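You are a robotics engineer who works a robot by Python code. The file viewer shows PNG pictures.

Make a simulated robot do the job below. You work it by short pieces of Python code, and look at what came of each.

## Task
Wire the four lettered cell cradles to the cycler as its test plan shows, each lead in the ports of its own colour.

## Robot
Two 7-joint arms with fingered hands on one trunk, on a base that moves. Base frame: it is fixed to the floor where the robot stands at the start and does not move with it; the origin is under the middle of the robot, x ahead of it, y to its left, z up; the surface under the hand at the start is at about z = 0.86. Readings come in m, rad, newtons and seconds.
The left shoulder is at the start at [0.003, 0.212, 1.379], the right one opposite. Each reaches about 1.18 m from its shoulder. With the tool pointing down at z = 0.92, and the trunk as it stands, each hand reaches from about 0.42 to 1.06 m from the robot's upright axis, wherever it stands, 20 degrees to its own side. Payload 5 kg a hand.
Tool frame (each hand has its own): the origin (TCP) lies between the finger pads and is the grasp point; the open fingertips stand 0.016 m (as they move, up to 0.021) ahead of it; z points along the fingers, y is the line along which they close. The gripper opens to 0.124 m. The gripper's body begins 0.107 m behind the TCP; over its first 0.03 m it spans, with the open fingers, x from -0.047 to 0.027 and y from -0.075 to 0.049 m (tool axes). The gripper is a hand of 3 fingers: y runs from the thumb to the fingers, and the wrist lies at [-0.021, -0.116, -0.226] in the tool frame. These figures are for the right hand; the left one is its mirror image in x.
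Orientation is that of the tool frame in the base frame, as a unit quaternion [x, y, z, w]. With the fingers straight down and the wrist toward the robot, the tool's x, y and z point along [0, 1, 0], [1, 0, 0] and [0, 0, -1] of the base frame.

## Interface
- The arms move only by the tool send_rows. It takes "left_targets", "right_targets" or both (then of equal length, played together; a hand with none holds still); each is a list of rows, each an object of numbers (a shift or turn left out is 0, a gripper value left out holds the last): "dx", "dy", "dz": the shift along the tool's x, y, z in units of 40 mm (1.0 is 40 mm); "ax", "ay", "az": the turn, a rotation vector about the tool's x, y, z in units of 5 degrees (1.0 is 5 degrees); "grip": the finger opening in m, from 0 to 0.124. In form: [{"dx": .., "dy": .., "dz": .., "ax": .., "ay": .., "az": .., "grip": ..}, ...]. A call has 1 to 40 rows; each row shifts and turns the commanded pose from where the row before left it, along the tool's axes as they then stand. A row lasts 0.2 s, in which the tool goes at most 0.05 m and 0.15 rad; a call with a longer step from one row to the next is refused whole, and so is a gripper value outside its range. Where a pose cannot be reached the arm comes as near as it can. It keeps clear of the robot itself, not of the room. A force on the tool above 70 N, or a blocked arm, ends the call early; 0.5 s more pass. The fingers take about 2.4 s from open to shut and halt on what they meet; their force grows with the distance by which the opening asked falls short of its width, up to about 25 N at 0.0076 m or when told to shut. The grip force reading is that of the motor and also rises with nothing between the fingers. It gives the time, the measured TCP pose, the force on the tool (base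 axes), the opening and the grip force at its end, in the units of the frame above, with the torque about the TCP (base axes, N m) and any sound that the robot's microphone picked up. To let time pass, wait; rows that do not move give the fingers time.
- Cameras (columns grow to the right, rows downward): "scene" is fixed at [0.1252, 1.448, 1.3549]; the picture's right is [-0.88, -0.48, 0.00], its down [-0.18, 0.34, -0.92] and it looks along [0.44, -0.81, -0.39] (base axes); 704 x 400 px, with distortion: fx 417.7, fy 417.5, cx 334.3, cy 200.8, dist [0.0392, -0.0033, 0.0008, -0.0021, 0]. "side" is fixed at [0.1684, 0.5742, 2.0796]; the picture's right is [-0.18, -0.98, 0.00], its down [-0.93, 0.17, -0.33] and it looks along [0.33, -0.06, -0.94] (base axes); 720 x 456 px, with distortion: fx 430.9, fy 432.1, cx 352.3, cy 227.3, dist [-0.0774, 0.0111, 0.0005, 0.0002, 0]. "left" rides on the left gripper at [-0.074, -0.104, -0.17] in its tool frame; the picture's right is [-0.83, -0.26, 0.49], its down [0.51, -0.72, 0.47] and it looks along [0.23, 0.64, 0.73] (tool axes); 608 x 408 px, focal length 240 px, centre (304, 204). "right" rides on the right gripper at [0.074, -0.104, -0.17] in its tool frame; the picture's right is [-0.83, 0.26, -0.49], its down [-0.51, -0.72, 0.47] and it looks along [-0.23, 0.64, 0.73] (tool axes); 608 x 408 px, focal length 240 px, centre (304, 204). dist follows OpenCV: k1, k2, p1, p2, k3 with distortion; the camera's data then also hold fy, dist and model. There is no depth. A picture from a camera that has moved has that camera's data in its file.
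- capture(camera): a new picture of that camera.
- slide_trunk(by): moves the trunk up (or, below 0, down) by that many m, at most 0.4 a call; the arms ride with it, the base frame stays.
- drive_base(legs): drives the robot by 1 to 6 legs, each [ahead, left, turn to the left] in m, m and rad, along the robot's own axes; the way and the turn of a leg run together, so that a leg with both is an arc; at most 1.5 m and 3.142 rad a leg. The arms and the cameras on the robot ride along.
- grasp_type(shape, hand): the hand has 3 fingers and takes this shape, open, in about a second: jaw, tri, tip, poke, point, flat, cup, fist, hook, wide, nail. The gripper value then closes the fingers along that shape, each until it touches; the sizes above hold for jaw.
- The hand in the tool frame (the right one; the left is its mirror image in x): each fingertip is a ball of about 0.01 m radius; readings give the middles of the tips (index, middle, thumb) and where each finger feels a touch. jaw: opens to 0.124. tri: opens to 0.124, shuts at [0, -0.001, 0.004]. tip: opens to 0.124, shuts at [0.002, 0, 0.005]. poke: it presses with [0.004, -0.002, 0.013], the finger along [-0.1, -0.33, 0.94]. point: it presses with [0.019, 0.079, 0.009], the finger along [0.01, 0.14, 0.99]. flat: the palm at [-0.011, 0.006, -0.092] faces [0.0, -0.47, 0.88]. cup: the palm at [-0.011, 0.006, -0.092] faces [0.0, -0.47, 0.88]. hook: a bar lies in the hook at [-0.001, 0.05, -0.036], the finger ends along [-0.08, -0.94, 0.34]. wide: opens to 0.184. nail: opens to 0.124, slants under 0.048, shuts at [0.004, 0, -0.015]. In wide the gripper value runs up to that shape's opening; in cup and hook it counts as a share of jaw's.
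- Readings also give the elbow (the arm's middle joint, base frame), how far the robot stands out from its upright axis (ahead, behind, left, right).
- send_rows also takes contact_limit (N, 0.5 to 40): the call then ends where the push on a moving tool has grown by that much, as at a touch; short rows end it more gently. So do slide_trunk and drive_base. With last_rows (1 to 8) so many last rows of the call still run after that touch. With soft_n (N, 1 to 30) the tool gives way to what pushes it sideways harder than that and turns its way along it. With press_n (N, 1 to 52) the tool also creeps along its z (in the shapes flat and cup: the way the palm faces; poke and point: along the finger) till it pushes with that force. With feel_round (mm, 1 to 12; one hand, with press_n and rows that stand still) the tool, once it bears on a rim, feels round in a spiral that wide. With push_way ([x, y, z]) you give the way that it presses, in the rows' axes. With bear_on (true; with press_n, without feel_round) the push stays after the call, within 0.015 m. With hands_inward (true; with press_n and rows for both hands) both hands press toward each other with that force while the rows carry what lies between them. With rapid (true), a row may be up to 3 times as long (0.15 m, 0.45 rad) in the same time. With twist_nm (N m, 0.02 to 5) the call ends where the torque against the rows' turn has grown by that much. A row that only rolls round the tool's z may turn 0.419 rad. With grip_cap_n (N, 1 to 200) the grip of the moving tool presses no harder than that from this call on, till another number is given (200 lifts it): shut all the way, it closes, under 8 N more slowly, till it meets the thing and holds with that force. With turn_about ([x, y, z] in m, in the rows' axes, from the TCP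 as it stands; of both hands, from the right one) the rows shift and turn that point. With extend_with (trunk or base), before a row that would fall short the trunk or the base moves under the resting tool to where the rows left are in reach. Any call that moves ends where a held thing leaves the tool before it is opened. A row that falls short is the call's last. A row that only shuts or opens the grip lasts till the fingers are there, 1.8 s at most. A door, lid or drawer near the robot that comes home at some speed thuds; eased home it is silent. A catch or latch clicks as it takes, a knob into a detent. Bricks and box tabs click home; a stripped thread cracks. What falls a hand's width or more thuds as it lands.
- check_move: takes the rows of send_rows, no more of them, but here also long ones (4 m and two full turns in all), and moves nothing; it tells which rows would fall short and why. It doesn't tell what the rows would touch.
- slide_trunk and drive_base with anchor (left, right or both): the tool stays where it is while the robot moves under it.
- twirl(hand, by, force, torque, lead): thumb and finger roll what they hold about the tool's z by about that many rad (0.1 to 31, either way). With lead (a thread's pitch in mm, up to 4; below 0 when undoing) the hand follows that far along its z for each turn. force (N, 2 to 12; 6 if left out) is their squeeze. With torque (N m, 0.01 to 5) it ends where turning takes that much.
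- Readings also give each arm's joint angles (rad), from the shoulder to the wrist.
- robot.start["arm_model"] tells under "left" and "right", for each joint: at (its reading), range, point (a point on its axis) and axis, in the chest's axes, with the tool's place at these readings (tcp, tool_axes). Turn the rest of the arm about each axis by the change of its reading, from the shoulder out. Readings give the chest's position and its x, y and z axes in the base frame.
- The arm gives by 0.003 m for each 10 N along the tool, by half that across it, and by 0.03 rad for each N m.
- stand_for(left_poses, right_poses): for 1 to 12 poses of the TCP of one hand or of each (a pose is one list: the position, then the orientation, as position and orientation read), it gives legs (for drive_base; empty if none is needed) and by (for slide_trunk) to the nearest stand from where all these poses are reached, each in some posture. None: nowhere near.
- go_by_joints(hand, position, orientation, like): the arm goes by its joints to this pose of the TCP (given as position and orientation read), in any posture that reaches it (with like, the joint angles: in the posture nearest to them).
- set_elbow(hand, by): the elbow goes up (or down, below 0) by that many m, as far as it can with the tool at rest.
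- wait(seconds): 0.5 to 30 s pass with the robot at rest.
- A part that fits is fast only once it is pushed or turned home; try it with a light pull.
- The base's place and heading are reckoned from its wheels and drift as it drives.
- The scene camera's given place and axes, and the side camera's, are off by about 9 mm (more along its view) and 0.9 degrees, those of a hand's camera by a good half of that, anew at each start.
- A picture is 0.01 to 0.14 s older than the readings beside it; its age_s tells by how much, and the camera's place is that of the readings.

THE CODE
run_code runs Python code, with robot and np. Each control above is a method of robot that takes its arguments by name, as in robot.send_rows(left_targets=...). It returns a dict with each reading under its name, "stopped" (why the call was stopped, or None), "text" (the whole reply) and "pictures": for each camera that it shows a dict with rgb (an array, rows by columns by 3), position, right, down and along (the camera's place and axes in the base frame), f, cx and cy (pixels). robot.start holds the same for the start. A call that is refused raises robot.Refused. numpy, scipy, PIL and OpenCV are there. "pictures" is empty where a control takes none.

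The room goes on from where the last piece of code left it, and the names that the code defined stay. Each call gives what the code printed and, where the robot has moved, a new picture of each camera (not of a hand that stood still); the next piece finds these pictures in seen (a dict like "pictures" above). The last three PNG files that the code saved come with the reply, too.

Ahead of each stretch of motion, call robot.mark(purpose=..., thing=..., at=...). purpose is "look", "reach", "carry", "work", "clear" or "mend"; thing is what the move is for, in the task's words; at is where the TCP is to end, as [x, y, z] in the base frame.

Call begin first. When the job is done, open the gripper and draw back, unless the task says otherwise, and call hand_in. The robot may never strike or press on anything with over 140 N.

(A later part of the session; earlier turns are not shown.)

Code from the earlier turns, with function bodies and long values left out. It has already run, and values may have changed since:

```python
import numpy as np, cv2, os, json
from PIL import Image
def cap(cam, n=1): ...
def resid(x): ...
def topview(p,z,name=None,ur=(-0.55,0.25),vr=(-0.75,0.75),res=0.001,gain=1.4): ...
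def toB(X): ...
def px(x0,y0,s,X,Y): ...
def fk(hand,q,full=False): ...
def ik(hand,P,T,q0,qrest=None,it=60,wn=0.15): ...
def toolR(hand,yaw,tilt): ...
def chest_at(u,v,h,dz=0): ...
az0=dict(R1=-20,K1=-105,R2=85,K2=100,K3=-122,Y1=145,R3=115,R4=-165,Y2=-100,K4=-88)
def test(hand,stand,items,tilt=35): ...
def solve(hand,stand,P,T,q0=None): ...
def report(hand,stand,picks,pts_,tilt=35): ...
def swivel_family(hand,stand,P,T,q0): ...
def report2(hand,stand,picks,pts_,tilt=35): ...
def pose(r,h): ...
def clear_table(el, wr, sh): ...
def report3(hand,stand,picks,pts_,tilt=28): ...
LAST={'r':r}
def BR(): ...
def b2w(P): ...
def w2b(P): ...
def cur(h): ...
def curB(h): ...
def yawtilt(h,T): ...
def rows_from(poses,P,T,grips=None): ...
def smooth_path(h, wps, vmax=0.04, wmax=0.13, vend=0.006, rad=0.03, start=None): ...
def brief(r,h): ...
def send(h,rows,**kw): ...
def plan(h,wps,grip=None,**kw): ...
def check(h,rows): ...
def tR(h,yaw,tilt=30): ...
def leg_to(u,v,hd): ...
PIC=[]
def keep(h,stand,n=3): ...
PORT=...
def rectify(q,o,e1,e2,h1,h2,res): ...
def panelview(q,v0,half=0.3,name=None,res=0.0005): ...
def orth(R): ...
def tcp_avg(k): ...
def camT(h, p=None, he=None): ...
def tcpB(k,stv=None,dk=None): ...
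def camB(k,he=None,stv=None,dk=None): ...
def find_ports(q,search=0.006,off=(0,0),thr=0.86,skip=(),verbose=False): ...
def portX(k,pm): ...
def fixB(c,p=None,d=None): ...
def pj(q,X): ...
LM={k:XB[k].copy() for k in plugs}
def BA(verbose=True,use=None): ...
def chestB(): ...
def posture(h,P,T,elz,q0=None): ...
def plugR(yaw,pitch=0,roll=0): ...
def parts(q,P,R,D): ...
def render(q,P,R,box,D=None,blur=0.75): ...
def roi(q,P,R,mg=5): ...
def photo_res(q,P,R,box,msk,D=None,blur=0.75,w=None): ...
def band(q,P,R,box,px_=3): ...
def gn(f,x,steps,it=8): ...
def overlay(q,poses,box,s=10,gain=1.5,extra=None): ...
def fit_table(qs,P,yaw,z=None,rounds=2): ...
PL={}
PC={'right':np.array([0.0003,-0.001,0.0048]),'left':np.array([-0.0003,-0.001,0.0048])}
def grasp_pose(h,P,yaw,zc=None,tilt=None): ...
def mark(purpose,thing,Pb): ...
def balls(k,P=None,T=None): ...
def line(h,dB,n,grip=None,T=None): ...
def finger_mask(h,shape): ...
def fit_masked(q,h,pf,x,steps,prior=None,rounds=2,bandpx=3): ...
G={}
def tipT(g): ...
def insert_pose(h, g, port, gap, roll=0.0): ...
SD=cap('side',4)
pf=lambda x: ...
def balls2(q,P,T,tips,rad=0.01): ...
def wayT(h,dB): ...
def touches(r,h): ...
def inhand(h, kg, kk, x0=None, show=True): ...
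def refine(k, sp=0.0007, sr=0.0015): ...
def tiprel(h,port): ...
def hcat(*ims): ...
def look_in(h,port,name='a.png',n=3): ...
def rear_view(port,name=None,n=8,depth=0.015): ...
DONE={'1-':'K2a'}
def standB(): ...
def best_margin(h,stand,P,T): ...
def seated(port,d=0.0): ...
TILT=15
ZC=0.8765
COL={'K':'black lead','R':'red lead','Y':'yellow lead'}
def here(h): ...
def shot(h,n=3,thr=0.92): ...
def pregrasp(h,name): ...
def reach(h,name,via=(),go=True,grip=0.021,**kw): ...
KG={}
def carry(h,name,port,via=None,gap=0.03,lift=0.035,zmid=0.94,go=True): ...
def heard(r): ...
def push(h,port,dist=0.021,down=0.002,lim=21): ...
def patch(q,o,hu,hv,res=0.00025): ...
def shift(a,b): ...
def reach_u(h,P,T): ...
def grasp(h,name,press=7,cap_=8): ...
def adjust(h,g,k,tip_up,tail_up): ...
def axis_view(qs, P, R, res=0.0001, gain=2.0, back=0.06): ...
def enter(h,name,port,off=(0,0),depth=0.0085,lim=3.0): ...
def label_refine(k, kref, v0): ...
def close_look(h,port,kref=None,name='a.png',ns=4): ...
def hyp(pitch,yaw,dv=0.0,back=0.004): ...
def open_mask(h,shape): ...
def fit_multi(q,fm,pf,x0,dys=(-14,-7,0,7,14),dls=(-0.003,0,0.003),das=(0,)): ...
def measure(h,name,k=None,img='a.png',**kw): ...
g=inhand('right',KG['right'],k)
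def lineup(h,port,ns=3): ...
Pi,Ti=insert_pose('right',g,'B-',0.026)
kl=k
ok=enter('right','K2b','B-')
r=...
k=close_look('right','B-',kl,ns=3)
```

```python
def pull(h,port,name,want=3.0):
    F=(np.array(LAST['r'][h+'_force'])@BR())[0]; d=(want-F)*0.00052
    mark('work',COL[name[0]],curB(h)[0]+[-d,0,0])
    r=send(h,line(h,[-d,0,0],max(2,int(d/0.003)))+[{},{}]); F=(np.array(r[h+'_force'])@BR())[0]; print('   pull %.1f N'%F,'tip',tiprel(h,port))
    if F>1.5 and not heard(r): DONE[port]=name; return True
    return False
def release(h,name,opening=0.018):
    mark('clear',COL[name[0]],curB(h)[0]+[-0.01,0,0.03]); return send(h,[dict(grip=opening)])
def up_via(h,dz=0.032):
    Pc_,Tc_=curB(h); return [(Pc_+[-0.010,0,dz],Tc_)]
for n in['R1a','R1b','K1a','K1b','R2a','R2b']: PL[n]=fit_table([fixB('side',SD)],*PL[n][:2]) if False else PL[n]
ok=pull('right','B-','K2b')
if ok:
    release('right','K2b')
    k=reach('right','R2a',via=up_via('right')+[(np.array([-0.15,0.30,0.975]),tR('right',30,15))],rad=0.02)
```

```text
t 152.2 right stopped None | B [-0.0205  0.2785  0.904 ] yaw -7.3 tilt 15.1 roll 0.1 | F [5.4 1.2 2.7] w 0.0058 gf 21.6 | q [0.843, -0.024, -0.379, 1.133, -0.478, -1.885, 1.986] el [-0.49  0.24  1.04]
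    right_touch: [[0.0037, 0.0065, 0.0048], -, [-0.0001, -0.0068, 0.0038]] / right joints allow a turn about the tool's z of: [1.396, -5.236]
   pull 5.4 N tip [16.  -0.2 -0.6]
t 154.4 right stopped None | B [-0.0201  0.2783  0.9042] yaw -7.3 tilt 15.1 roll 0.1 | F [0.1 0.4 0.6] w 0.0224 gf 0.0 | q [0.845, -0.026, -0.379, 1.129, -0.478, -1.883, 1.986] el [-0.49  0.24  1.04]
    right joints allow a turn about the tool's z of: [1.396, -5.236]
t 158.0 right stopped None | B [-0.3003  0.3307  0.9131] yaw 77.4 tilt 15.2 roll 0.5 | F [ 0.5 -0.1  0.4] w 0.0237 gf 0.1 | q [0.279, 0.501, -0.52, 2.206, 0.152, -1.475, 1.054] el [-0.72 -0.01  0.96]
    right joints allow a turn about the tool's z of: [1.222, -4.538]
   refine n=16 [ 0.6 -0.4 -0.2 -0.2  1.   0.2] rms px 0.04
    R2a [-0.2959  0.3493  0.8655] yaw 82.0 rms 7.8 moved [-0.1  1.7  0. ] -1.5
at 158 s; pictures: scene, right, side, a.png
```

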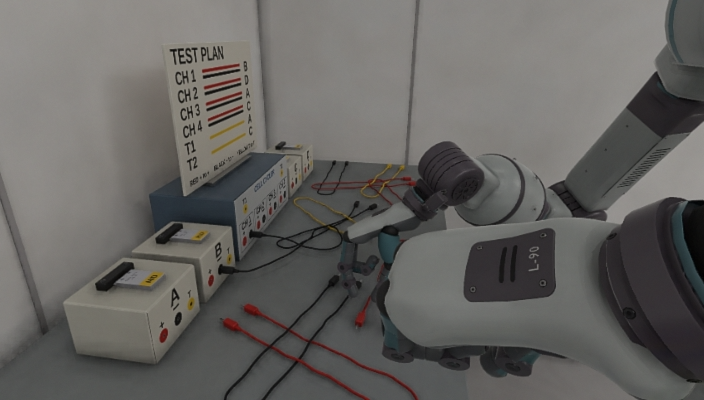

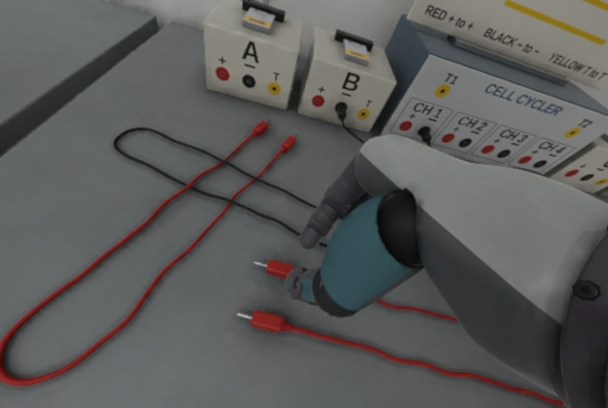

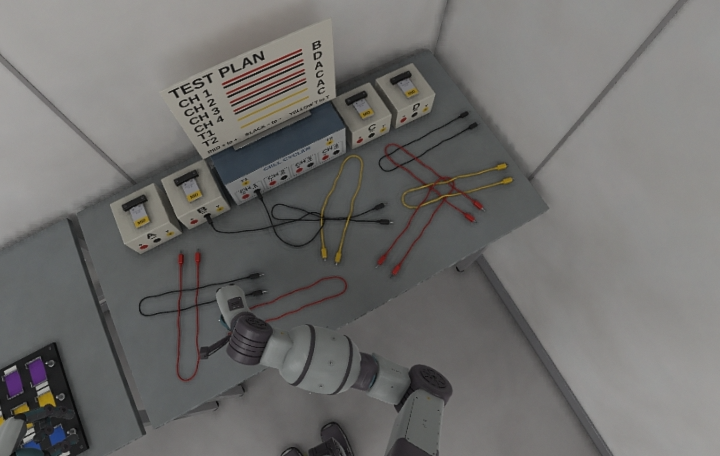

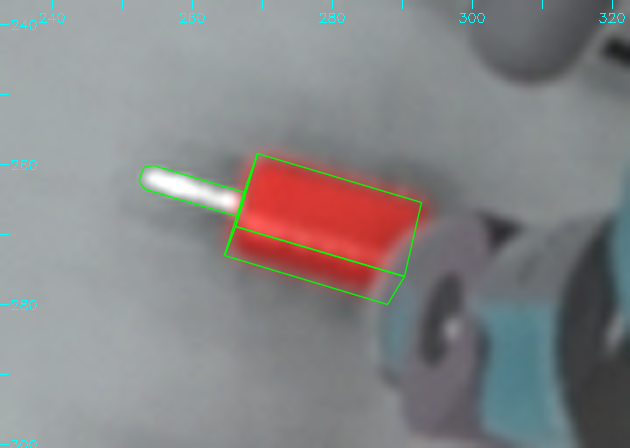

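```python
SKEW={'right':np.radians(-7),'left':np.radians(7)}; BACK=0.004
def carry(h,name,port,via=None,gap=0.028,lift=0.04,zmid=0.95,go=True,cap_=14):
    Pi,Ti=insert_pose(h,G[h],port,gap); Pc_,Tc_=here(h)
    if via is None:
        y0=yawtilt(h,Tc_)[0]; yi=yawtilt(h,Ti)[0]
        via=[(np.array([min((Pc_[0]+Pi[0])/2,-0.1),Pc_[1]*0.4+Pi[1]*0.6,max(zmid,Pi[2]+0.025)]),toolR(h,0.4*y0+0.6*yi,np.radians(TILT)))]
    rows=plan(h,[(Pc_+[0,0,lift],Tc_)]+list(via)+[(Pi+[-0.01,0,0.025],Ti),(Pi,Ti)],start=(Pc_,Tc_),rad=0.022,wmax=0.125,vmax=0.035)
    c=robot.check_move(**{h+'_targets':rows[:40]})
    if not c['text'].startswith('every row is in reach') or not go or len(rows)>40: print(len(rows),c['text']); return None
    mark('carry',COL[name[0]],Pi); r=send(h,rows,grip_cap_n=cap_); touches(r,h)
    if r['stopped']: return None
    return lineup(h,port)
def grasp(h,name,press=4.5,cap_=13):
    P,y=PL[name][:2]; Pg,Tg=grasp_pose(h,P,y+SKEW[h],zc=ZC-0.001)
    mark('reach',COL[name[0]],Pg+[0,0,-0.002])
    r=send(h,plan(h,[(Pg,Tg)],start=here(h),vmax=0.02,vend=0.004))
    r=send(h,line(h,[0,0,-0.002],1)+[{}]*3+[dict(grip=0.0)],press_n=press,push_way=wayT(h,[0,0,-1]),grip_cap_n=cap_); touches(r,h)
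    KG[h]=shot(h,2); G[h]=inhand(h,KG[h],KG[h]); return r[h+'_grasp_force']>7 and r[h+'_grip_width']>0.002
if grasp('right','R2a'): k=carry('right','R2a','1+')
```

```text
t 159.3 right stopped None | B [-0.296   0.3434  0.8794] yaw 75.3 tilt 15.1 roll -0.0 | F [ 0.1 -0.7 -0.2] w 0.0237 gf 0.0 | q [0.262, 0.471, -0.557, 2.15, 0.07, -1.428, 1.094] el [-0.73  0.01  0.95]
    right joints allow a turn about the tool's z of: [1.396, -4.538]
t 161.7 right stopped None | B [-0.2966  0.343   0.877 ] yaw 75.3 tilt 15.1 roll -0.0 | F [-1.2  0.1  2.1] w 0.0059 gf 12.5 | q [0.257, 0.471, -0.557, 2.147, 0.068, -1.421, 1.093] el [-0.73  0.    0.95]
    right_touch: [[0.0013, 0.0062, 0.005], -, [-0.0011, -0.0087, 0.0065]] / right joints allow a turn about the tool's z of: [1.396, -4.538]
   tips [0.0038, 0.0133, 0.0044] [0.0, -0.0148, 0.0034] mid [-0.0134, -0.0045, -0.0643] | tip z [np.float64(0.8737), np.float64(0.8737)] touch z [np.float64(0.8725), None, np.float64(0.8704)]
   refine n=16 [-0.4 -0.   0.1  0.1  0.1 -0.1] rms px 0.11
   in hand [ 0.0041 -0.0015  0.0126] skew 7.7 tip [ 0.0304 -0.0052  0.0197] rms 10.2 tcp z at grasp 0.8766
t 165.6 right stopped None | B [-0.0639  0.1522  0.9036] yaw -7.8 tilt 14.8 roll -0.1 | F [ 0.5 -0.3 -0.8] w 0.0068 gf 6.3 | q [0.703, 0.12, -0.271, 1.382, -0.473, -1.897, 1.836] el [-0.54  0.16  1.  ]
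    right_touch: [[0.002, 0.0068, 0.005], -, [0.0021, -0.0057, 0.0039]] / right joints allow a turn about the tool's z of: [1.745, -5.411]
   tips [0.0037, 0.013, 0.0061] [0.0017, -0.015, 0.0042] mid [-0.0131, -0.0028, -0.0717] | tip z [np.float64(0.8987), np.float64(0.8999)] touch z [np.float64(0.8993), None, np.float64(0.9003)]
   refine n=3 [ 0.8 -0.8 -0.2 -0.6  0.2  0.5] rms px 0.21
   in hand [ 0.0044 -0.0007  0.0127] skew 3.6 tip [ 0.0309 -0.0025  0.0198] rms 3.9 tcp z at grasp 0.8766
   tip moved in hand [0.5 2.7 0.1] tip-port [-29.6  -3.3  -0.9] ['BT', '1+', 'T1']
at 166 s; pictures: scene, right, side, a.png
```

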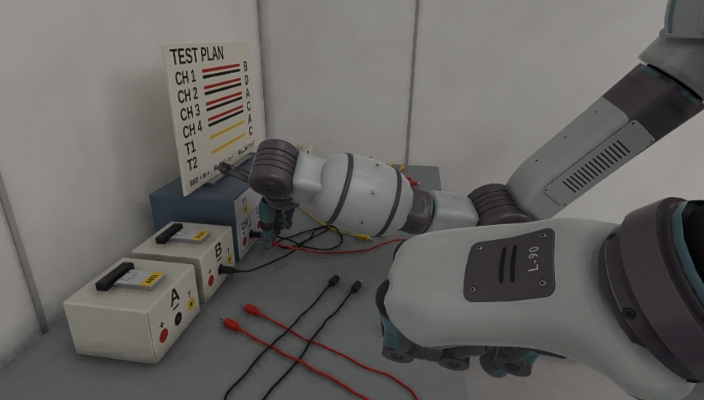

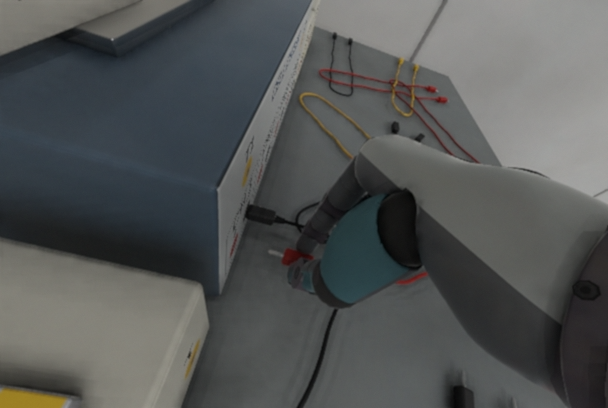

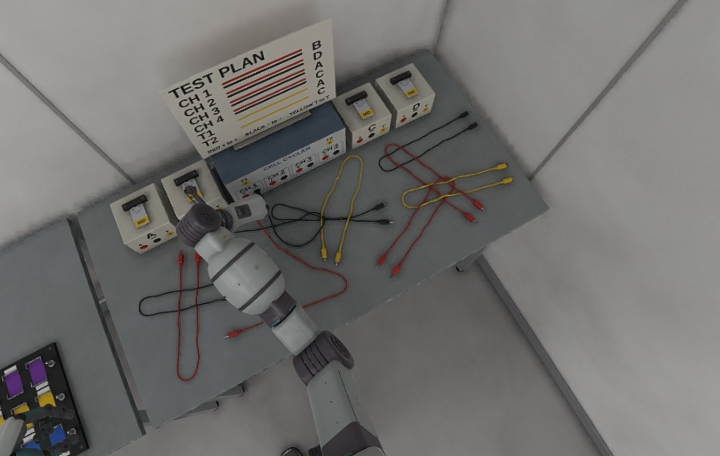

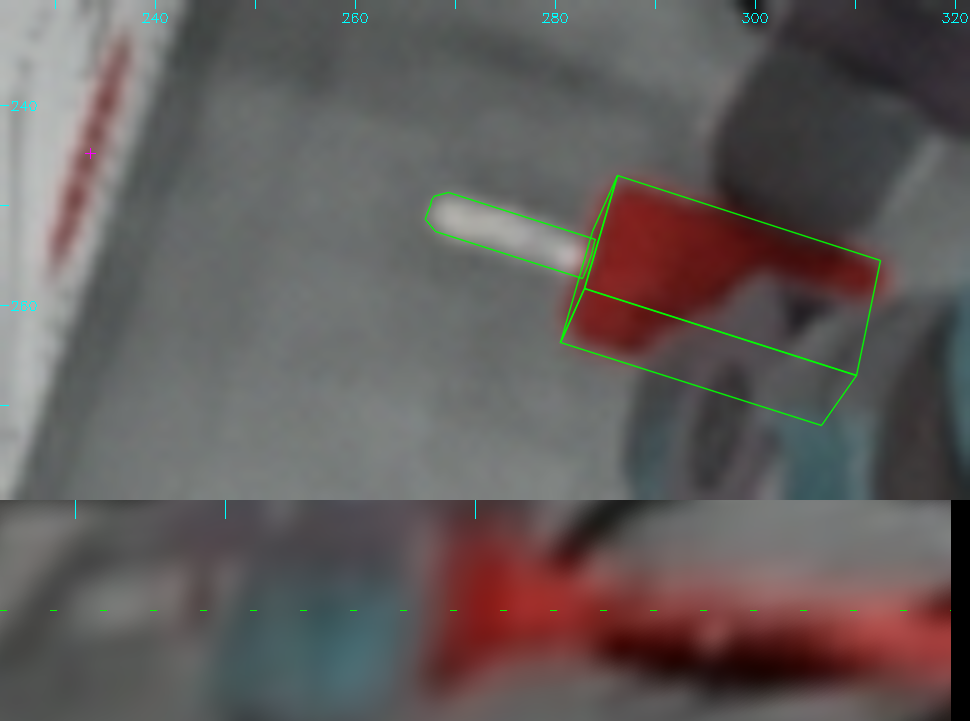

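```python
def seat(h,port):
    r=send(h,line(h,[0.006,0,-0.0014],3),contact_limit=8); print('   tip',tiprel(h,port))
    if 'snap' in heard(r): return True
    r=send(h,line(h,[0.015,0,-0.0012],7),contact_limit=19+min((np.array(r[h+'_force'])@BR())[0],0),grip_cap_n=22); touches(r,h); print('   tip',tiprel(h,port))
    return 'snap' in heard(r)
def plug_in(h,name,port,up=0.0004,off=(0,0)):
    k=PIC[-1]; G[h]=adjust(h,G[h],k,up,up)
    ok=enter(h,name,port,off=off)
    if ok: ok=seat(h,port)
    if ok: ok=pull(h,port,name,want=2.0)
    print('SEATED' if ok else 'NOT SEATED')
    if not ok: close_look(h,port,k,ns=3)
    return ok
ok=plug_in('right','R2a','1+')
```

```text
t 166.7 right stopped None | B [-0.0369  0.1545  0.9049] yaw -3.8 tilt 15.0 roll -0.3 | F [0.5 0.2 0.9] w 0.0068 gf 6.4 | q [0.744, 0.131, -0.29, 1.323, -0.438, -1.834, 1.805] el [-0.53  0.16  1.01]
    right_touch: [[0.0025, 0.0058, 0.005], -, [0.0018, -0.0059, 0.004]] / right joints allow a turn about the tool's z of: [1.745, -5.061]
   tip [-1.9  0.8  0.2]
t 168.6 right stopped stopped in row 7 (right hand): the force on the tool changed by as much as was asked; the commanded pose now lies on the row's line, as far along as the tool got | B [-0.0297  0.1525  0.9048] yaw -3.9 tilt 15.3 roll -0.1 | F [-0.9 -0.  -0.4] w 0.007 gf 9.3 | q [0.757, 0.127, -0.286, 1.295, -0.438, -1.817, 1.808] el [-0.52  0.16  1.02]
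    right_touch: [[0.0027, 0.0057, 0.005], -, [0.0009, -0.007, 0.0044]] / right joints allow a turn about the tool's z of: [1.745, -5.061] / stopped in row 7 (right hand): the force on the tool changed by as much as was asked; the commanded pose now lies on the row's line, as far along as the tool got
   tip [ 5.4 -1.2  0.3]
t 169.8 right stopped None | B [-0.0257  0.1527  0.9048] yaw -3.9 tilt 15.3 roll -0.2 | F [-6.2  0.4  1. ] w 0.0066 gf 13.8 | q [0.768, 0.124, -0.284, 1.272, -0.438, -1.808, 1.81] el [-0.52  0.16  1.02]
    right_touch: [[0.0018, 0.0061, 0.0053], -, [-0.0005, -0.0052, 0.0042]] / right joints allow a turn about the tool's z of: [1.571, -5.061]
   tip [ 9.4 -1.1  0.3]
t 171.3 right stopped stopped in row 5 (right hand): the force on the tool changed by as much as was asked; the commanded pose now lies on the row's line, as far along as the tool got | B [-0.0201  0.153   0.9045] yaw -4.0 tilt 15.4 roll -0.2 | F [-2.3 -1.1  4.1] w 0.0063 gf 22.0 | q [0.775, 0.12, -0.281, 1.257, -0.443, -1.801, 1.813] el [-0.51  0.17  1.02]
    right_touch: [[0.002, 0.0053, 0.005], -, [-0.0033, -0.0055, 0.0035]] / right joints allow a turn about the tool's z of: [1.571, -5.061] / stopped in row 5 (right hand): the force on the tool changed by as much as was asked; the commanded pose now lies on the row's line, as far along as the tool got
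   tips [0.0038, 0.0121, 0.005] [-0.0049, -0.0127, 0.0033] mid [-0.0131, -0.0028, -0.0717] | tip z [np.float64(0.9007), np.float64(0.8999)] touch z [np.float64(0.9002), None, np.float64(0.9002)]
   tip [15.  -0.8  0.1]
NOT SEATED
at 171 s; pictures: scene, right, side, a.png
```

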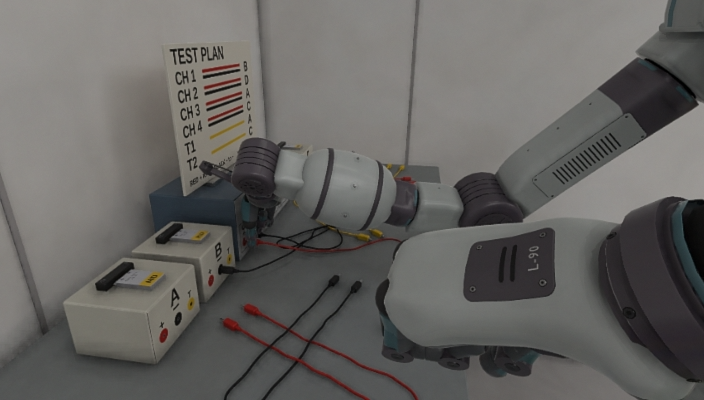

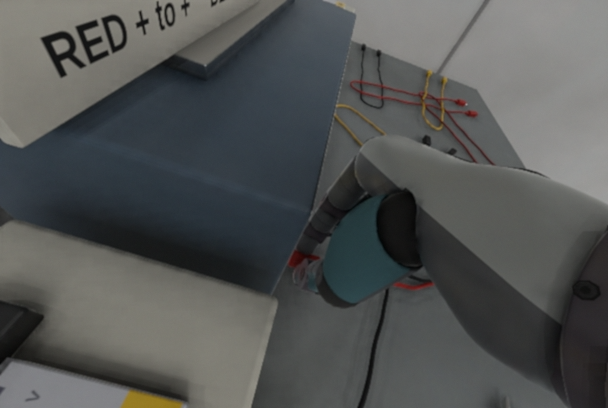

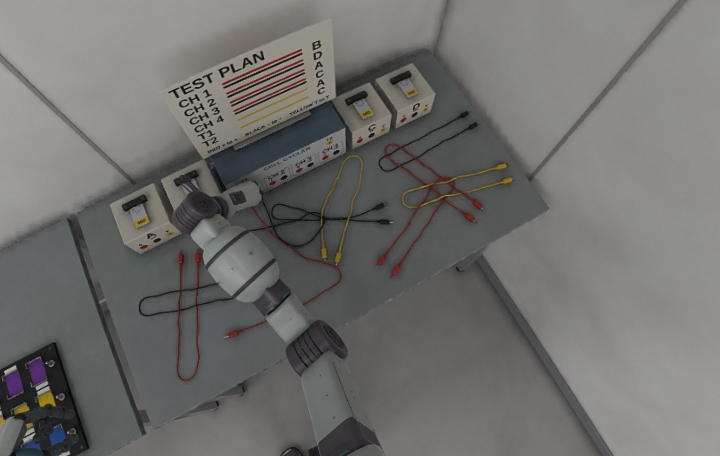

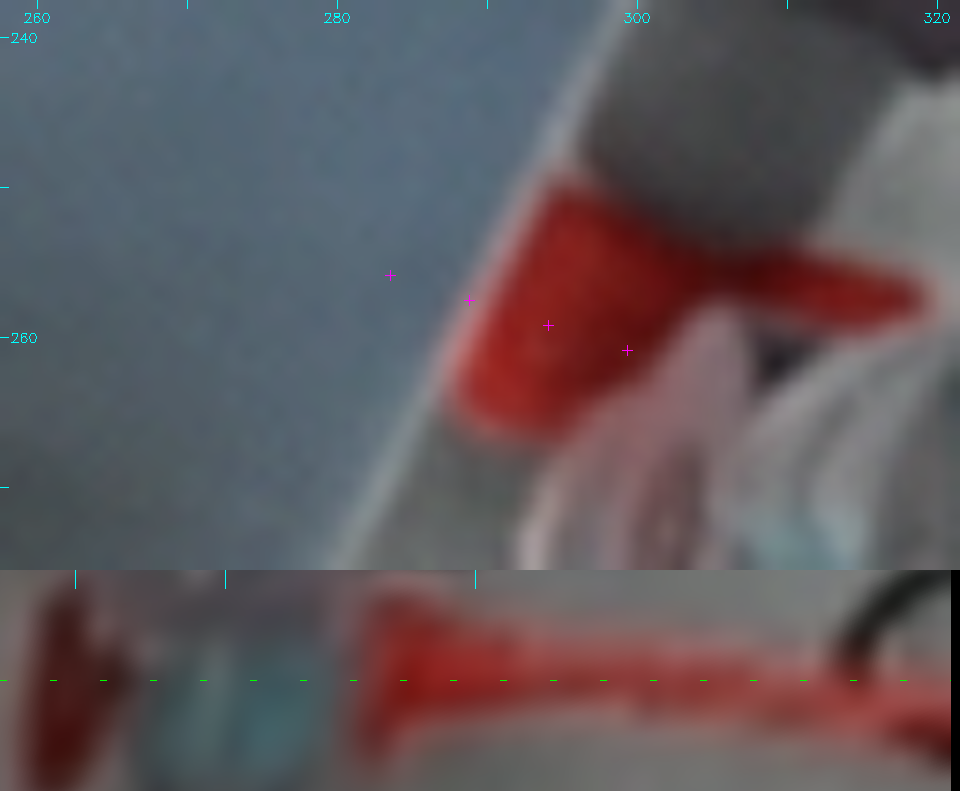

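```python
import inspect
k=close_look('right','1+')
print(tiprel('right','1+'))
```

```text
[15.  -0.8  0.1]
at 171 s; pictures: a.png
```

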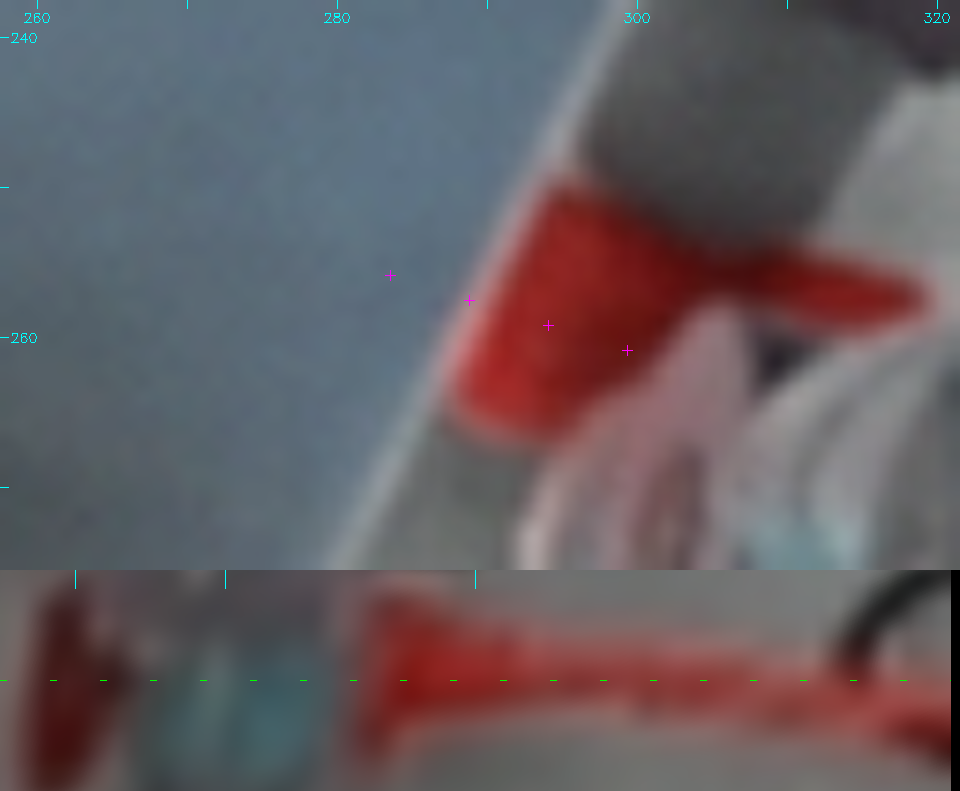

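```python
h='right'
P,T=curB(h); r=LAST['r']
for t in r['right_fingertips']: print(((P+T@np.array(t)-PORT['1+'])*1e3).round(1))
print(PORT['1+'],PORT['1-'],P,np.degrees(yawtilt(h,T)),PC[h],ZC,G[h][0],tipT(G[h]))
print(np.array(r['right_force'])@BR())
```

```text
[-16.  -13.4   6.8]
[-51.5   4.3  76.2]
[-23.1  11.9   6.1]
[0.         0.154      0.89389131] [0.         0.116      0.89389131] [-0.02011279  0.15300398  0.90448208] [-4.00266887 15.37911432 -0.24583262] [ 0.0015 -0.001   0.004 ] 0.8765 [ 0.00444741 -0.00091381  0.01229639] [ 0.03094894 -0.00265537  0.01942979]
[-2.28193874 -1.12816469  4.1       ]
at 171 s; pictures: none, as the robot has not moved
```

```python
h='right'
def tipsB(h,port):
    P,T=curB(h); return np.array([((P+T@np.array(t)-PORT[port])*1e3).round(1) for t in np.array(LAST['r'][h+'_fingertips'])[[0,2]]])
mark('mend',COL['R'],curB(h)[0]+[-0.0045,0,-0.0055])
r=send(h,[dict(grip=0.017)]); print(tipsB(h,'1+'))
m=tipsB(h,'1+').mean(0)/1e3
d=np.array([-0.0225,0,0.0008])-m; print(d)
r=send(h,line(h,d,2)); print(tipsB(h,'1+'))
k=close_look(h,'1+')
```

```text
t 173.7 right stopped None | B [-0.0207  0.1528  0.9047] yaw -4.0 tilt 15.4 roll -0.2 | F [-0.3  0.5 -0.5] w 0.0168 gf 0.1 | q [0.775, 0.12, -0.281, 1.26, -0.443, -1.801, 1.813] el [-0.51  0.17  1.02]
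    right joints allow a turn about the tool's z of: [1.571, -5.061]
[[-18.7 -18.7   7.1]
 [-19.7  17.3   7.1]]
[-0.0033  0.0007 -0.0063]
t 174.7 right stopped None | B [-0.0241  0.1538  0.8968] yaw -3.7 tilt 15.3 roll -0.3 | F [0.3 1.7 2.3] w 0.0163 gf 0.1 | q [0.763, 0.12, -0.281, 1.264, -0.443, -1.794, 1.815] el [-0.52  0.17  1.02]
    right_touch: [[0.0031, 0.0333, -0.0026], -, -] / right joints allow a turn about the tool's z of: [1.571, -5.061]
[[-22.1 -17.7  -1.7]
 [-21.7  20.2  -1. ]]
at 175 s; pictures: scene, right, side, a.png
```

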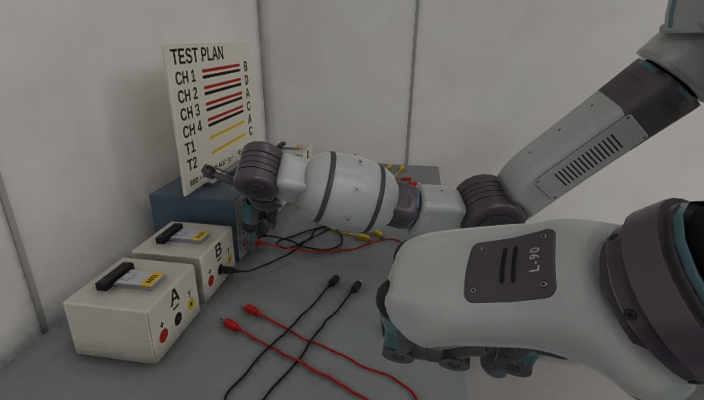

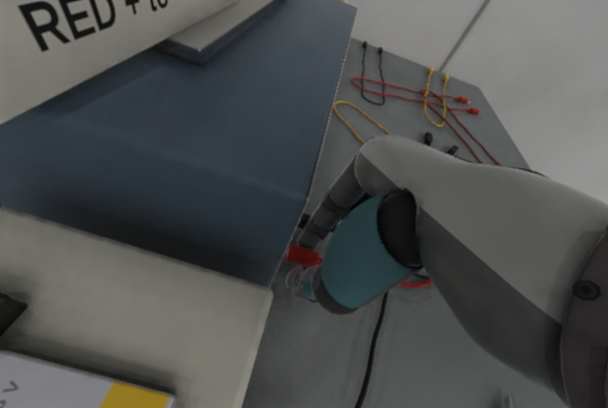

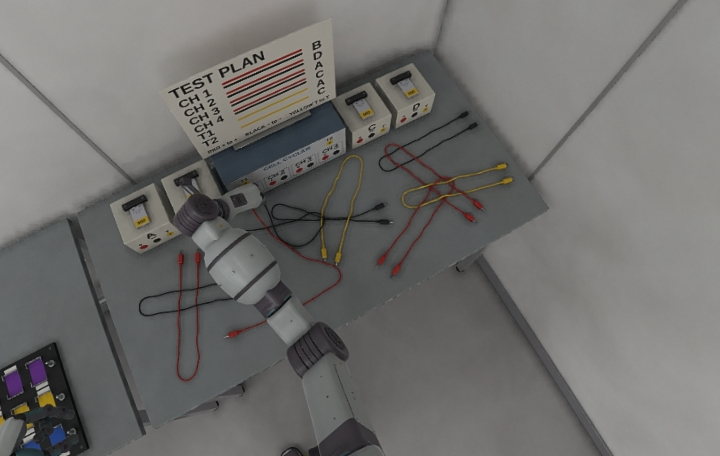

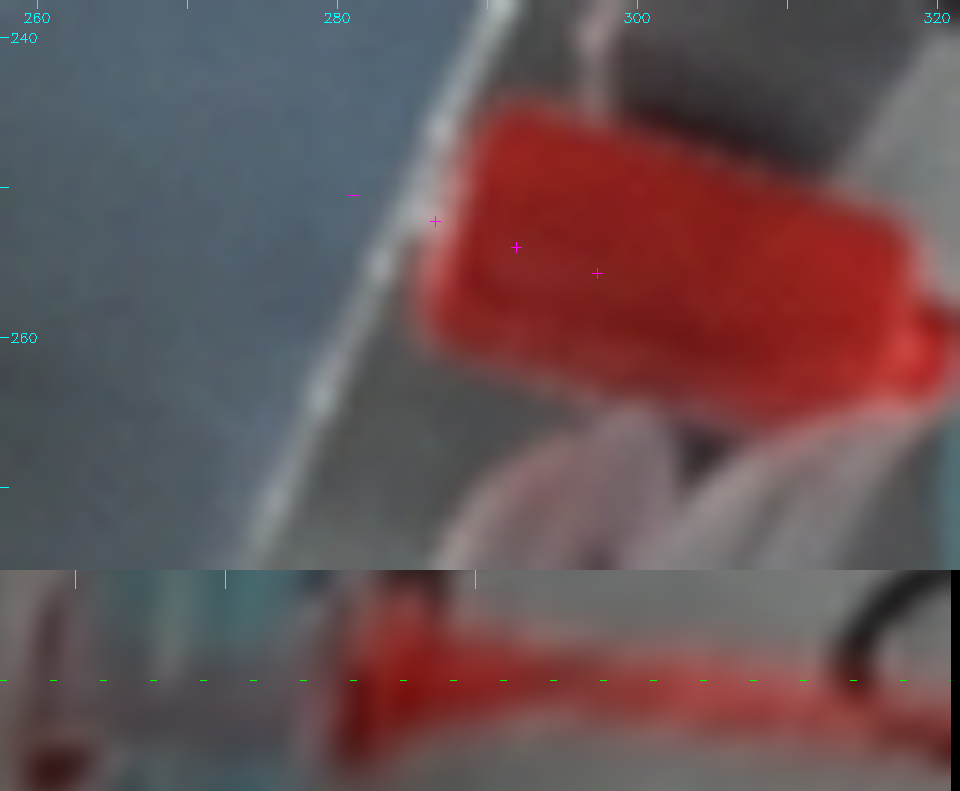

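```python
h='right'
mark('work',COL['R'],curB(h)[0]+[0.006,0,0.001])
rows=line(h,[0,-0.0005,0.0015],1); rows[0]['grip']=0.0
r=send(h,rows+[dict(grip=0.0)],grip_cap_n=22); print(tipsB(h,'1+'))
r=send(h,line(h,[0.016,0,0],7),contact_limit=20); print(tipsB(h,'1+'),heard(r)); touches(r,h)
ok='snap' in heard(r)
if ok: print(pull(h,'1+','R2a',want=2.0))
k=close_look(h,'1+')
```

```text
t 175.6 right stopped None | B [-0.0224  0.1529  0.898 ] yaw -3.9 tilt 15.2 roll -0.2 | F [-0.9  0.1  1.4] w 0.0085 gf 22.2 | q [0.766, 0.12, -0.279, 1.264, -0.442, -1.794, 1.813] el [-0.51  0.16  1.02]
    right_touch: [[0.0015, 0.0061, 0.0048], -, [0.0002, -0.0074, 0.0023]] / right joints allow a turn about the tool's z of: [1.571, -5.061]
[[-19.2 -13.6   0.2]
 [-22.1  12.6   1.1]]
t 177.4 right stopped None | B [-0.0138  0.1534  0.8976] yaw -4.1 tilt 14.9 roll -0.1 | F [-18.6  -1.1  -2.1] w 0.0064 gf 21.7 | q [0.796, 0.11, -0.276, 1.208, -0.443, -1.777, 1.819] el [-0.5   0.17  1.02]
    right_touch: [[0.002, 0.0069, 0.0054], -, [-0.0039, -0.0054, 0.0031]] / right joints allow a turn about the tool's z of: [1.571, -4.887] / heard: snap
[[-10.7 -13.2  -0.2]
 [-17.2  12.8   0.5]] heard: snap
   tips [0.0028, 0.0123, 0.0048] [-0.0051, -0.0131, 0.0019] mid [-0.0132, -0.0033, -0.071] | tip z [np.float64(0.8937), np.float64(0.8944)] touch z [np.float64(0.8929), None, np.float64(0.8936)]
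t 178.5 right stopped None | B [-0.0159  0.1541  0.8974] yaw -3.7 tilt 15.3 roll 0.1 | F [ 6.3 -2.3  0.4] w 0.007 gf 21.7 | q [0.778, 0.113, -0.276, 1.237, -0.447, -1.78, 1.817] el [-0.51  0.17  1.02]
    right_touch: [[0.0035, 0.0076, 0.0053], -, [-0.0024, -0.0059, 0.0032]] / right joints allow a turn about the tool's z of: [1.571, -5.061]
   pull 6.3 N tip [19.1  0.5 -7.1]
True
at 179 s; pictures: scene, right, side, a.png
```

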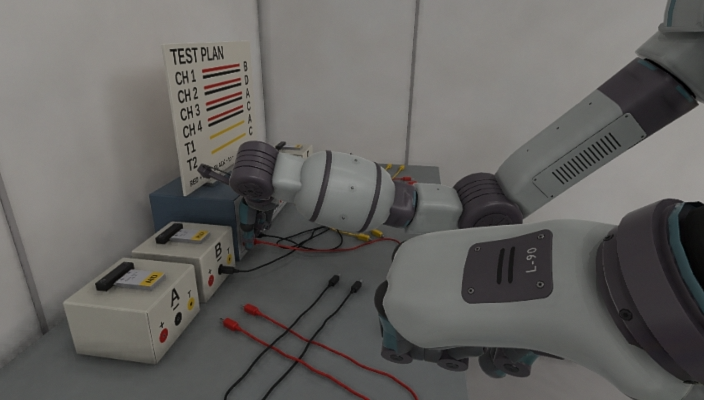

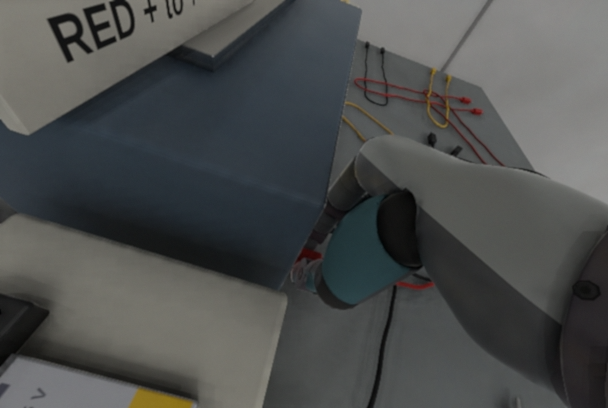

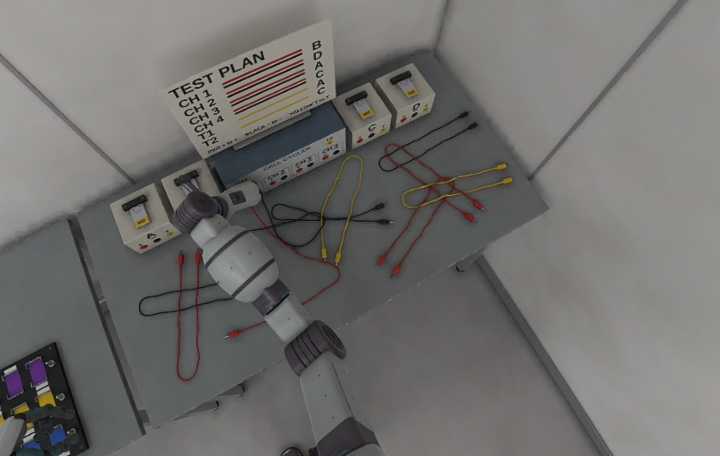

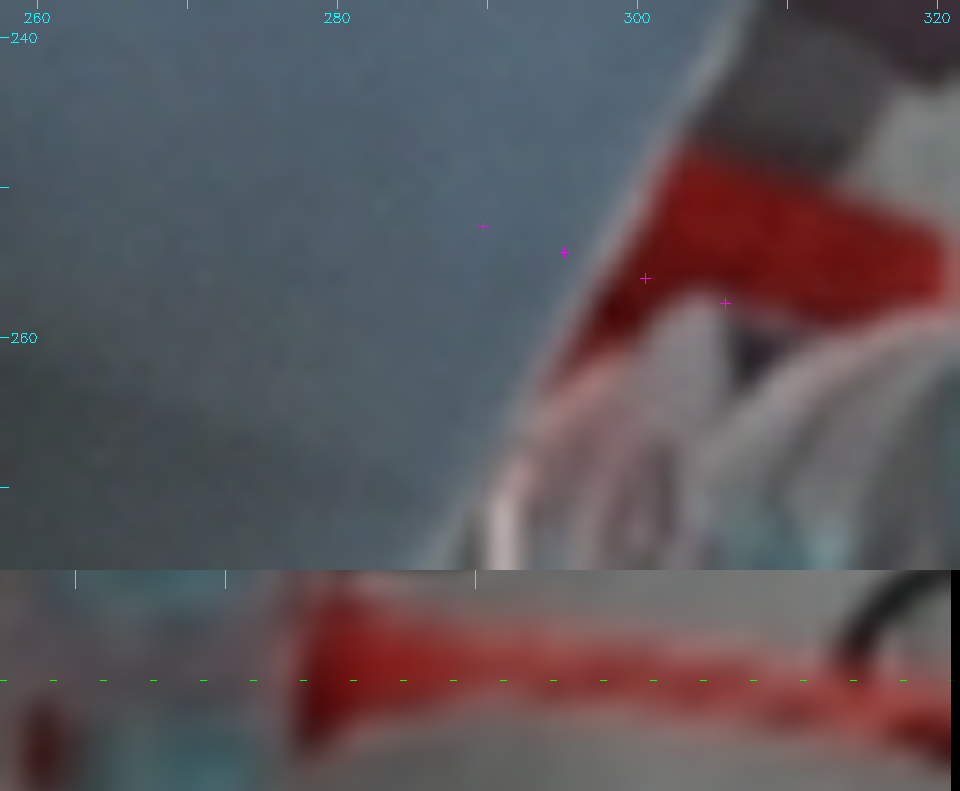

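```python
h='right'
qs=fixB('side',cap('side',4)); qc=fixB('scene',cap('scene',4))
print(PL['R2b'])
def table_fit(name,cams=None,P0=None,y0=None):
    cams=cams or [fixB('side',cap('side',4))]
    P0=PL[name][0] if P0 is None and name in PL else (LM[name] if P0 is None else P0)
    y0=(PL[name][1] if name in PL else az0[name]) if y0 is None else y0
    return fit_table(cams,P0,y0)
print(az0, LM['R2b'])
c=pj(qs,PL['R2b'][0])[0]
Image.fromarray(overlay(qs,[(PL['R2b'][0],plugR(PL['R2b'][1]))],(c[0]-30,c[1]-22,c[0]+30,c[1]+22),10,gain=1.7)).save('a.png')
```

```text
(array([-0.34553822,  0.35414236,  0.8655    ]), np.float64(1.4619968293577088), np.float64(10.909016743348296))
{'R1': -20, 'K1': -105, 'R2': 85, 'K2': 100, 'K3': -122, 'Y1': 145, 'R3': 115, 'R4': -165, 'Y2': -100, 'K4': -88} [-0.34550298  0.35502183  0.86556003]
at 179 s; pictures: a.png
```

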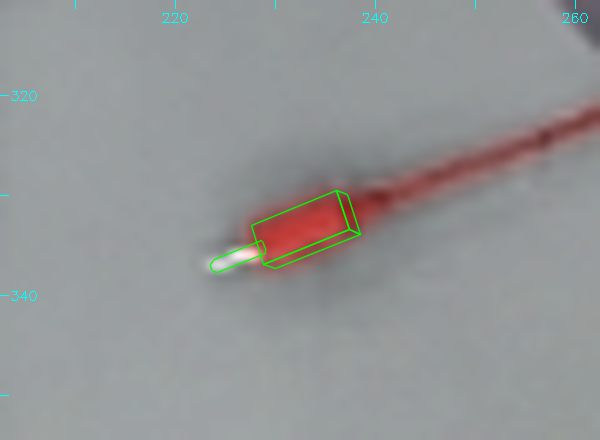

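```python
h='right'
def table_fit(name,P0=None,y0=None,cams=None):
    cams=cams or [fixB('side',cap('side',4))]
    if P0 is None: P0=PL[name][0] if name in PL else LM[name]
    if y0 is None: y0=PL[name][1] if name in PL else np.radians(az0[name[:2]])
    PL[name]=fit_table(cams,np.array(P0,float),y0); print(name,PL[name][0].round(4),'%.1f'%np.degrees(PL[name][1]),'rms %.1f'%PL[name][2]); return PL[name]
table_fit('R2b',cams=[qs])
release(h,'R2a',0.015)
k=reach(h,'R2b',via=up_via(h)+[(np.array([-0.15,0.24,0.96]),tR(h,30,15))],rad=0.02)
print(np.degrees(yawtilt(h,curB(h)[1])))
Pi,Ti=insert_pose(h,G[h],'B+',-0.015)
bm=best_margin(h,standB(),Pi,Ti); print(bm)
```

```text
R2b [-0.3458  0.3543  0.8655] 83.4 rms 6.4
t 180.7 right stopped None | B [-0.0156  0.154   0.8972] yaw -3.8 tilt 15.3 roll -0.1 | F [-0.1  0.4  0.4] w 0.0136 gf 0.1 | q [0.782, 0.112, -0.276, 1.23, -0.447, -1.778, 1.815] el [-0.51  0.17  1.02]
    right_touch: [[0.0009, 0.0318, -0.0094], -, -] / right joints allow a turn about the tool's z of: [1.571, -5.061]
t 184.2 right stopped None | B [-0.3514  0.3384  0.9141] yaw 76.7 tilt 15.4 roll 0.2 | F [ 0.2 -0.6 -0.3] w 0.0197 gf 0.1 | q [0.176, 0.476, -0.508, 2.309, 0.066, -1.511, 1.054] el [-0.77 -0.    0.95]
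    right joints allow a turn about the tool's z of: [0.698, -4.712]
   refine n=16 [-0.3  0.4 -0.4  0.3  0.2 -0.2] rms px 0.05
    R2b [-0.3458  0.3555  0.8655] yaw 81.9 rms 8.1 moved [-0.   1.3  0. ] -1.6
[76.72808941 15.38489408  0.16763109]
(array([ 1.4204329 ,  0.27966186, -1.7057734 ,  1.1209356 ,  0.88517331,
       -1.71495653,  2.68540398]), np.float64(0.29217347021369267), array([-0.37507336,  0.12902374,  1.25104019]))
at 184 s; pictures: scene, right, side, a.png
```

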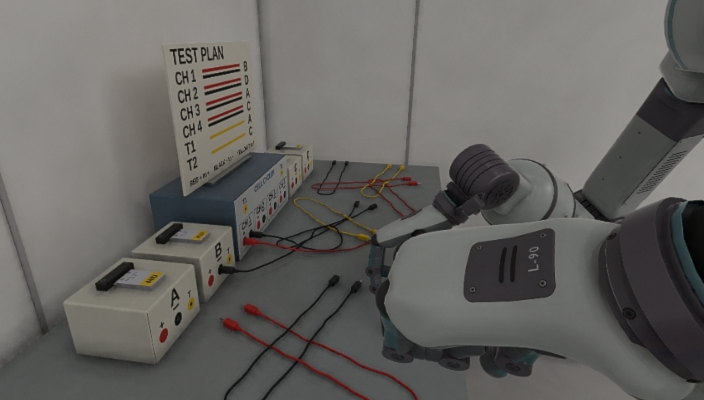

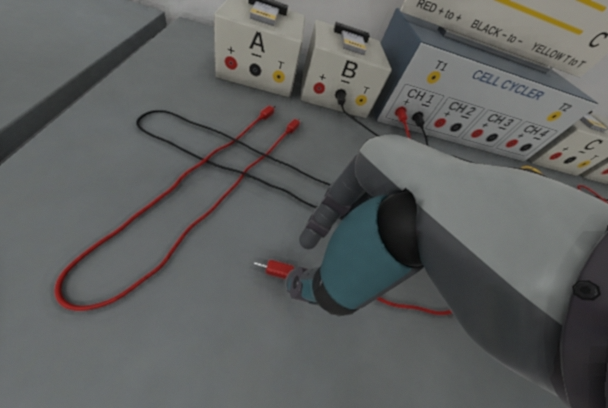

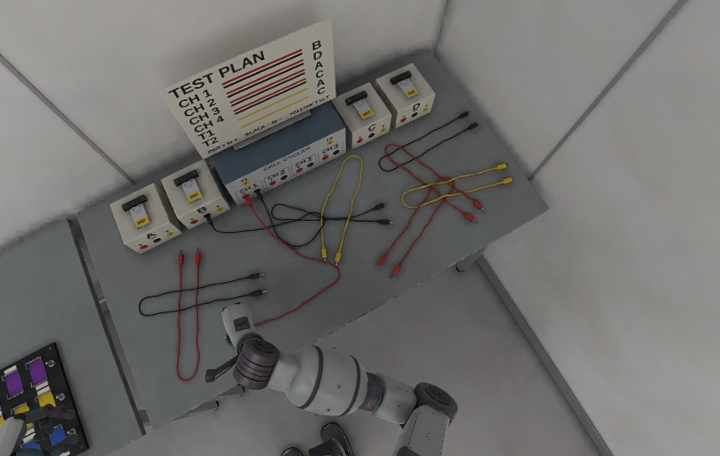

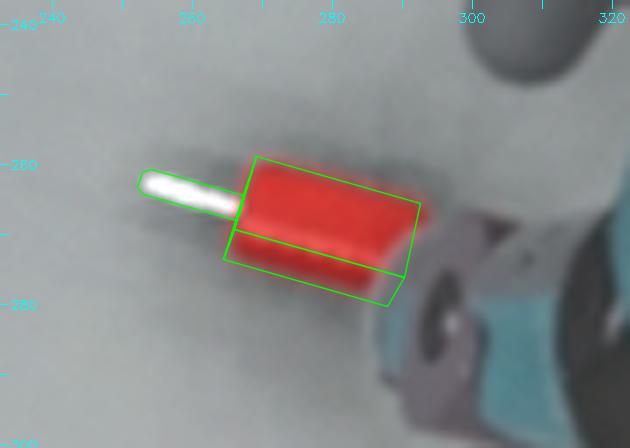

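```python
h='right'
def dry(h,port,g=None,via=None,zmid=0.95):
    g=g or G[h]; Pi,Ti=insert_pose(h,g,port,0.028); Pc_,Tc_=curB(h)
    if via is None:
        y0=yawtilt(h,Tc_)[0]; yi=yawtilt(h,Ti)[0]
        via=[(np.array([min((Pc_[0]+Pi[0])/2,-0.1),Pc_[1]*0.4+Pi[1]*0.6,max(zmid,Pi[2]+0.025)]),toolR(h,0.4*y0+0.6*yi,np.radians(TILT)))]
    rows=plan(h,list(via)+[(Pi+[-0.01,0,0.025],Ti),(Pi,Ti)],start=(Pc_,Tc_),rad=0.022,wmax=0.125,vmax=0.035)+line(h,[0.055,0,-0.003],4,T=Ti)
    c=robot.check_move(**{h+'_targets':rows[:40]}); print(len(rows),c['text'])
dry(h,'B+')
print(BACK,SKEW,TILT)
```

```text
19 every row is in reach
right fingertips at the last pose, as now bent (base frame): [[0.673, 0.957, 0.897], [0.637, 0.974, 0.953], [0.66, 0.997, 0.897]]
0.004 {'right': np.float64(-0.12217304763960307), 'left': np.float64(0.12217304763960307)} 15
at 184 s; pictures: scene, side
```

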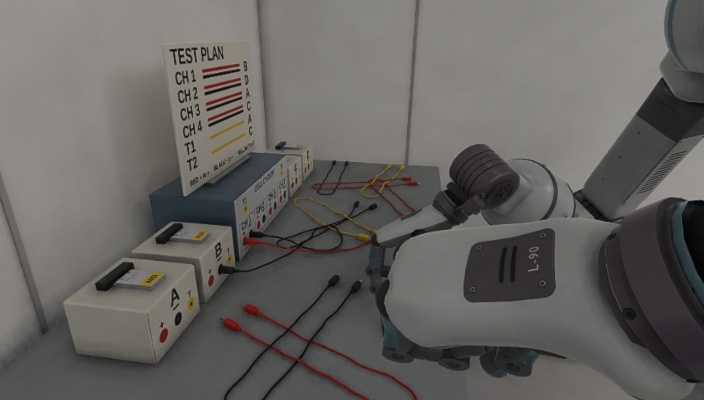

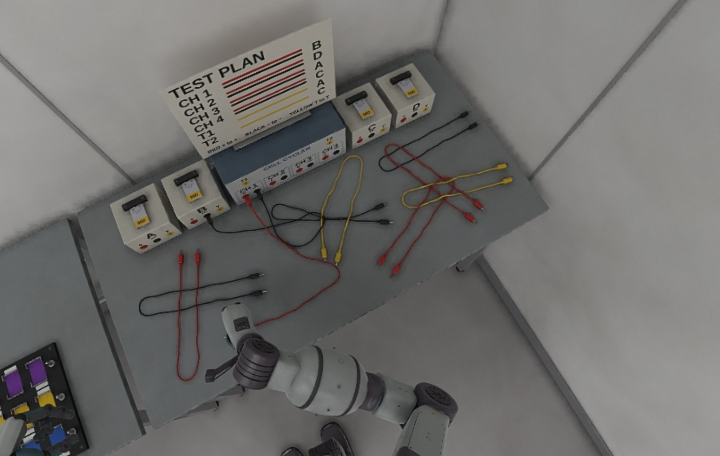

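```python
h='right'; BACK=0.005
if grasp(h,'R2b'): k=carry(h,'R2b','B+',zmid=0.99)
```

```text
t 185.5 right stopped None | B [-0.3476  0.349   0.8797] yaw 75.1 tilt 14.7 roll 0.1 | F [-0.1 -0.4  0. ] w 0.0197 gf 0.0 | q [0.155, 0.442, -0.541, 2.246, -0.01, -1.468, 1.079] el [-0.78  0.02  0.94]
    right joints allow a turn about the tool's z of: [0.873, -4.712]
t 188.3 right stopped None | B [-0.346   0.3494  0.8775] yaw 75.1 tilt 14.6 roll 0.2 | F [-0.7 -0.2  6.7] w 0.0033 gf 13.1 | q [0.154, 0.44, -0.541, 2.239, -0.012, -1.463, 1.077] el [-0.78  0.02  0.94]
    right_touch: [[0.0018, 0.0056, 0.0055], -, [-0.0024, -0.0108, 0.0083]] / right joints allow a turn about the tool's z of: [0.873, -4.712]
   tips [0.0036, 0.0123, 0.0064] [0.0007, -0.015, 0.0034] mid [-0.0123, -0.0037, -0.069] | tip z [np.float64(0.8722), np.float64(0.8744)] touch z [np.float64(0.8726), None, np.float64(0.8689)]
   refine n=16 [-0.6  0.3 -1.1 -0.5  0.  -0.3] rms px 0.05
   in hand [ 0.0035 -0.0018  0.0127] skew 7.8 tip [ 0.0299 -0.0056  0.0195] rms 9.5 tcp z at grasp 0.8769
t 192.2 right stopped None | B [-0.0619  0.3199  0.9054] yaw -7.9 tilt 14.9 roll 0.3 | F [ 0.3 -1.  -0.1] w 0.0033 gf 5.7 | q [0.798, -0.028, -0.463, 1.239, -0.445, -1.99, 2.042] el [-0.51  0.24  1.03]
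    right_touch: [[0.0018, 0.0058, 0.0044], -, [0.001, -0.0069, 0.0053]] / right joints allow a turn about the tool's z of: [1.396, -5.585]
   tips [0.0036, 0.0123, 0.0064] [-0.0001, -0.0157, 0.0038] mid [-0.0119, -0.0018, -0.0718] | tip z [np.float64(0.9001), np.float64(0.9018)] touch z [np.float64(0.9016), None, np.float64(0.9006)]
   refine n=1 [ 0.  -0.  -0.1  0.2 -0.1  0. ] rms px 0.01
   in hand [ 0.0035 -0.0019  0.0126] skew 6.6 tip [ 0.0299 -0.005   0.0196] rms 4.4 tcp z at grasp 0.8769
   tip moved in hand [0.  0.5 0. ] tip-port [-27.3  -1.8  -0.3] ['AT']
at 192 s; pictures: scene, right, side, a.png
```

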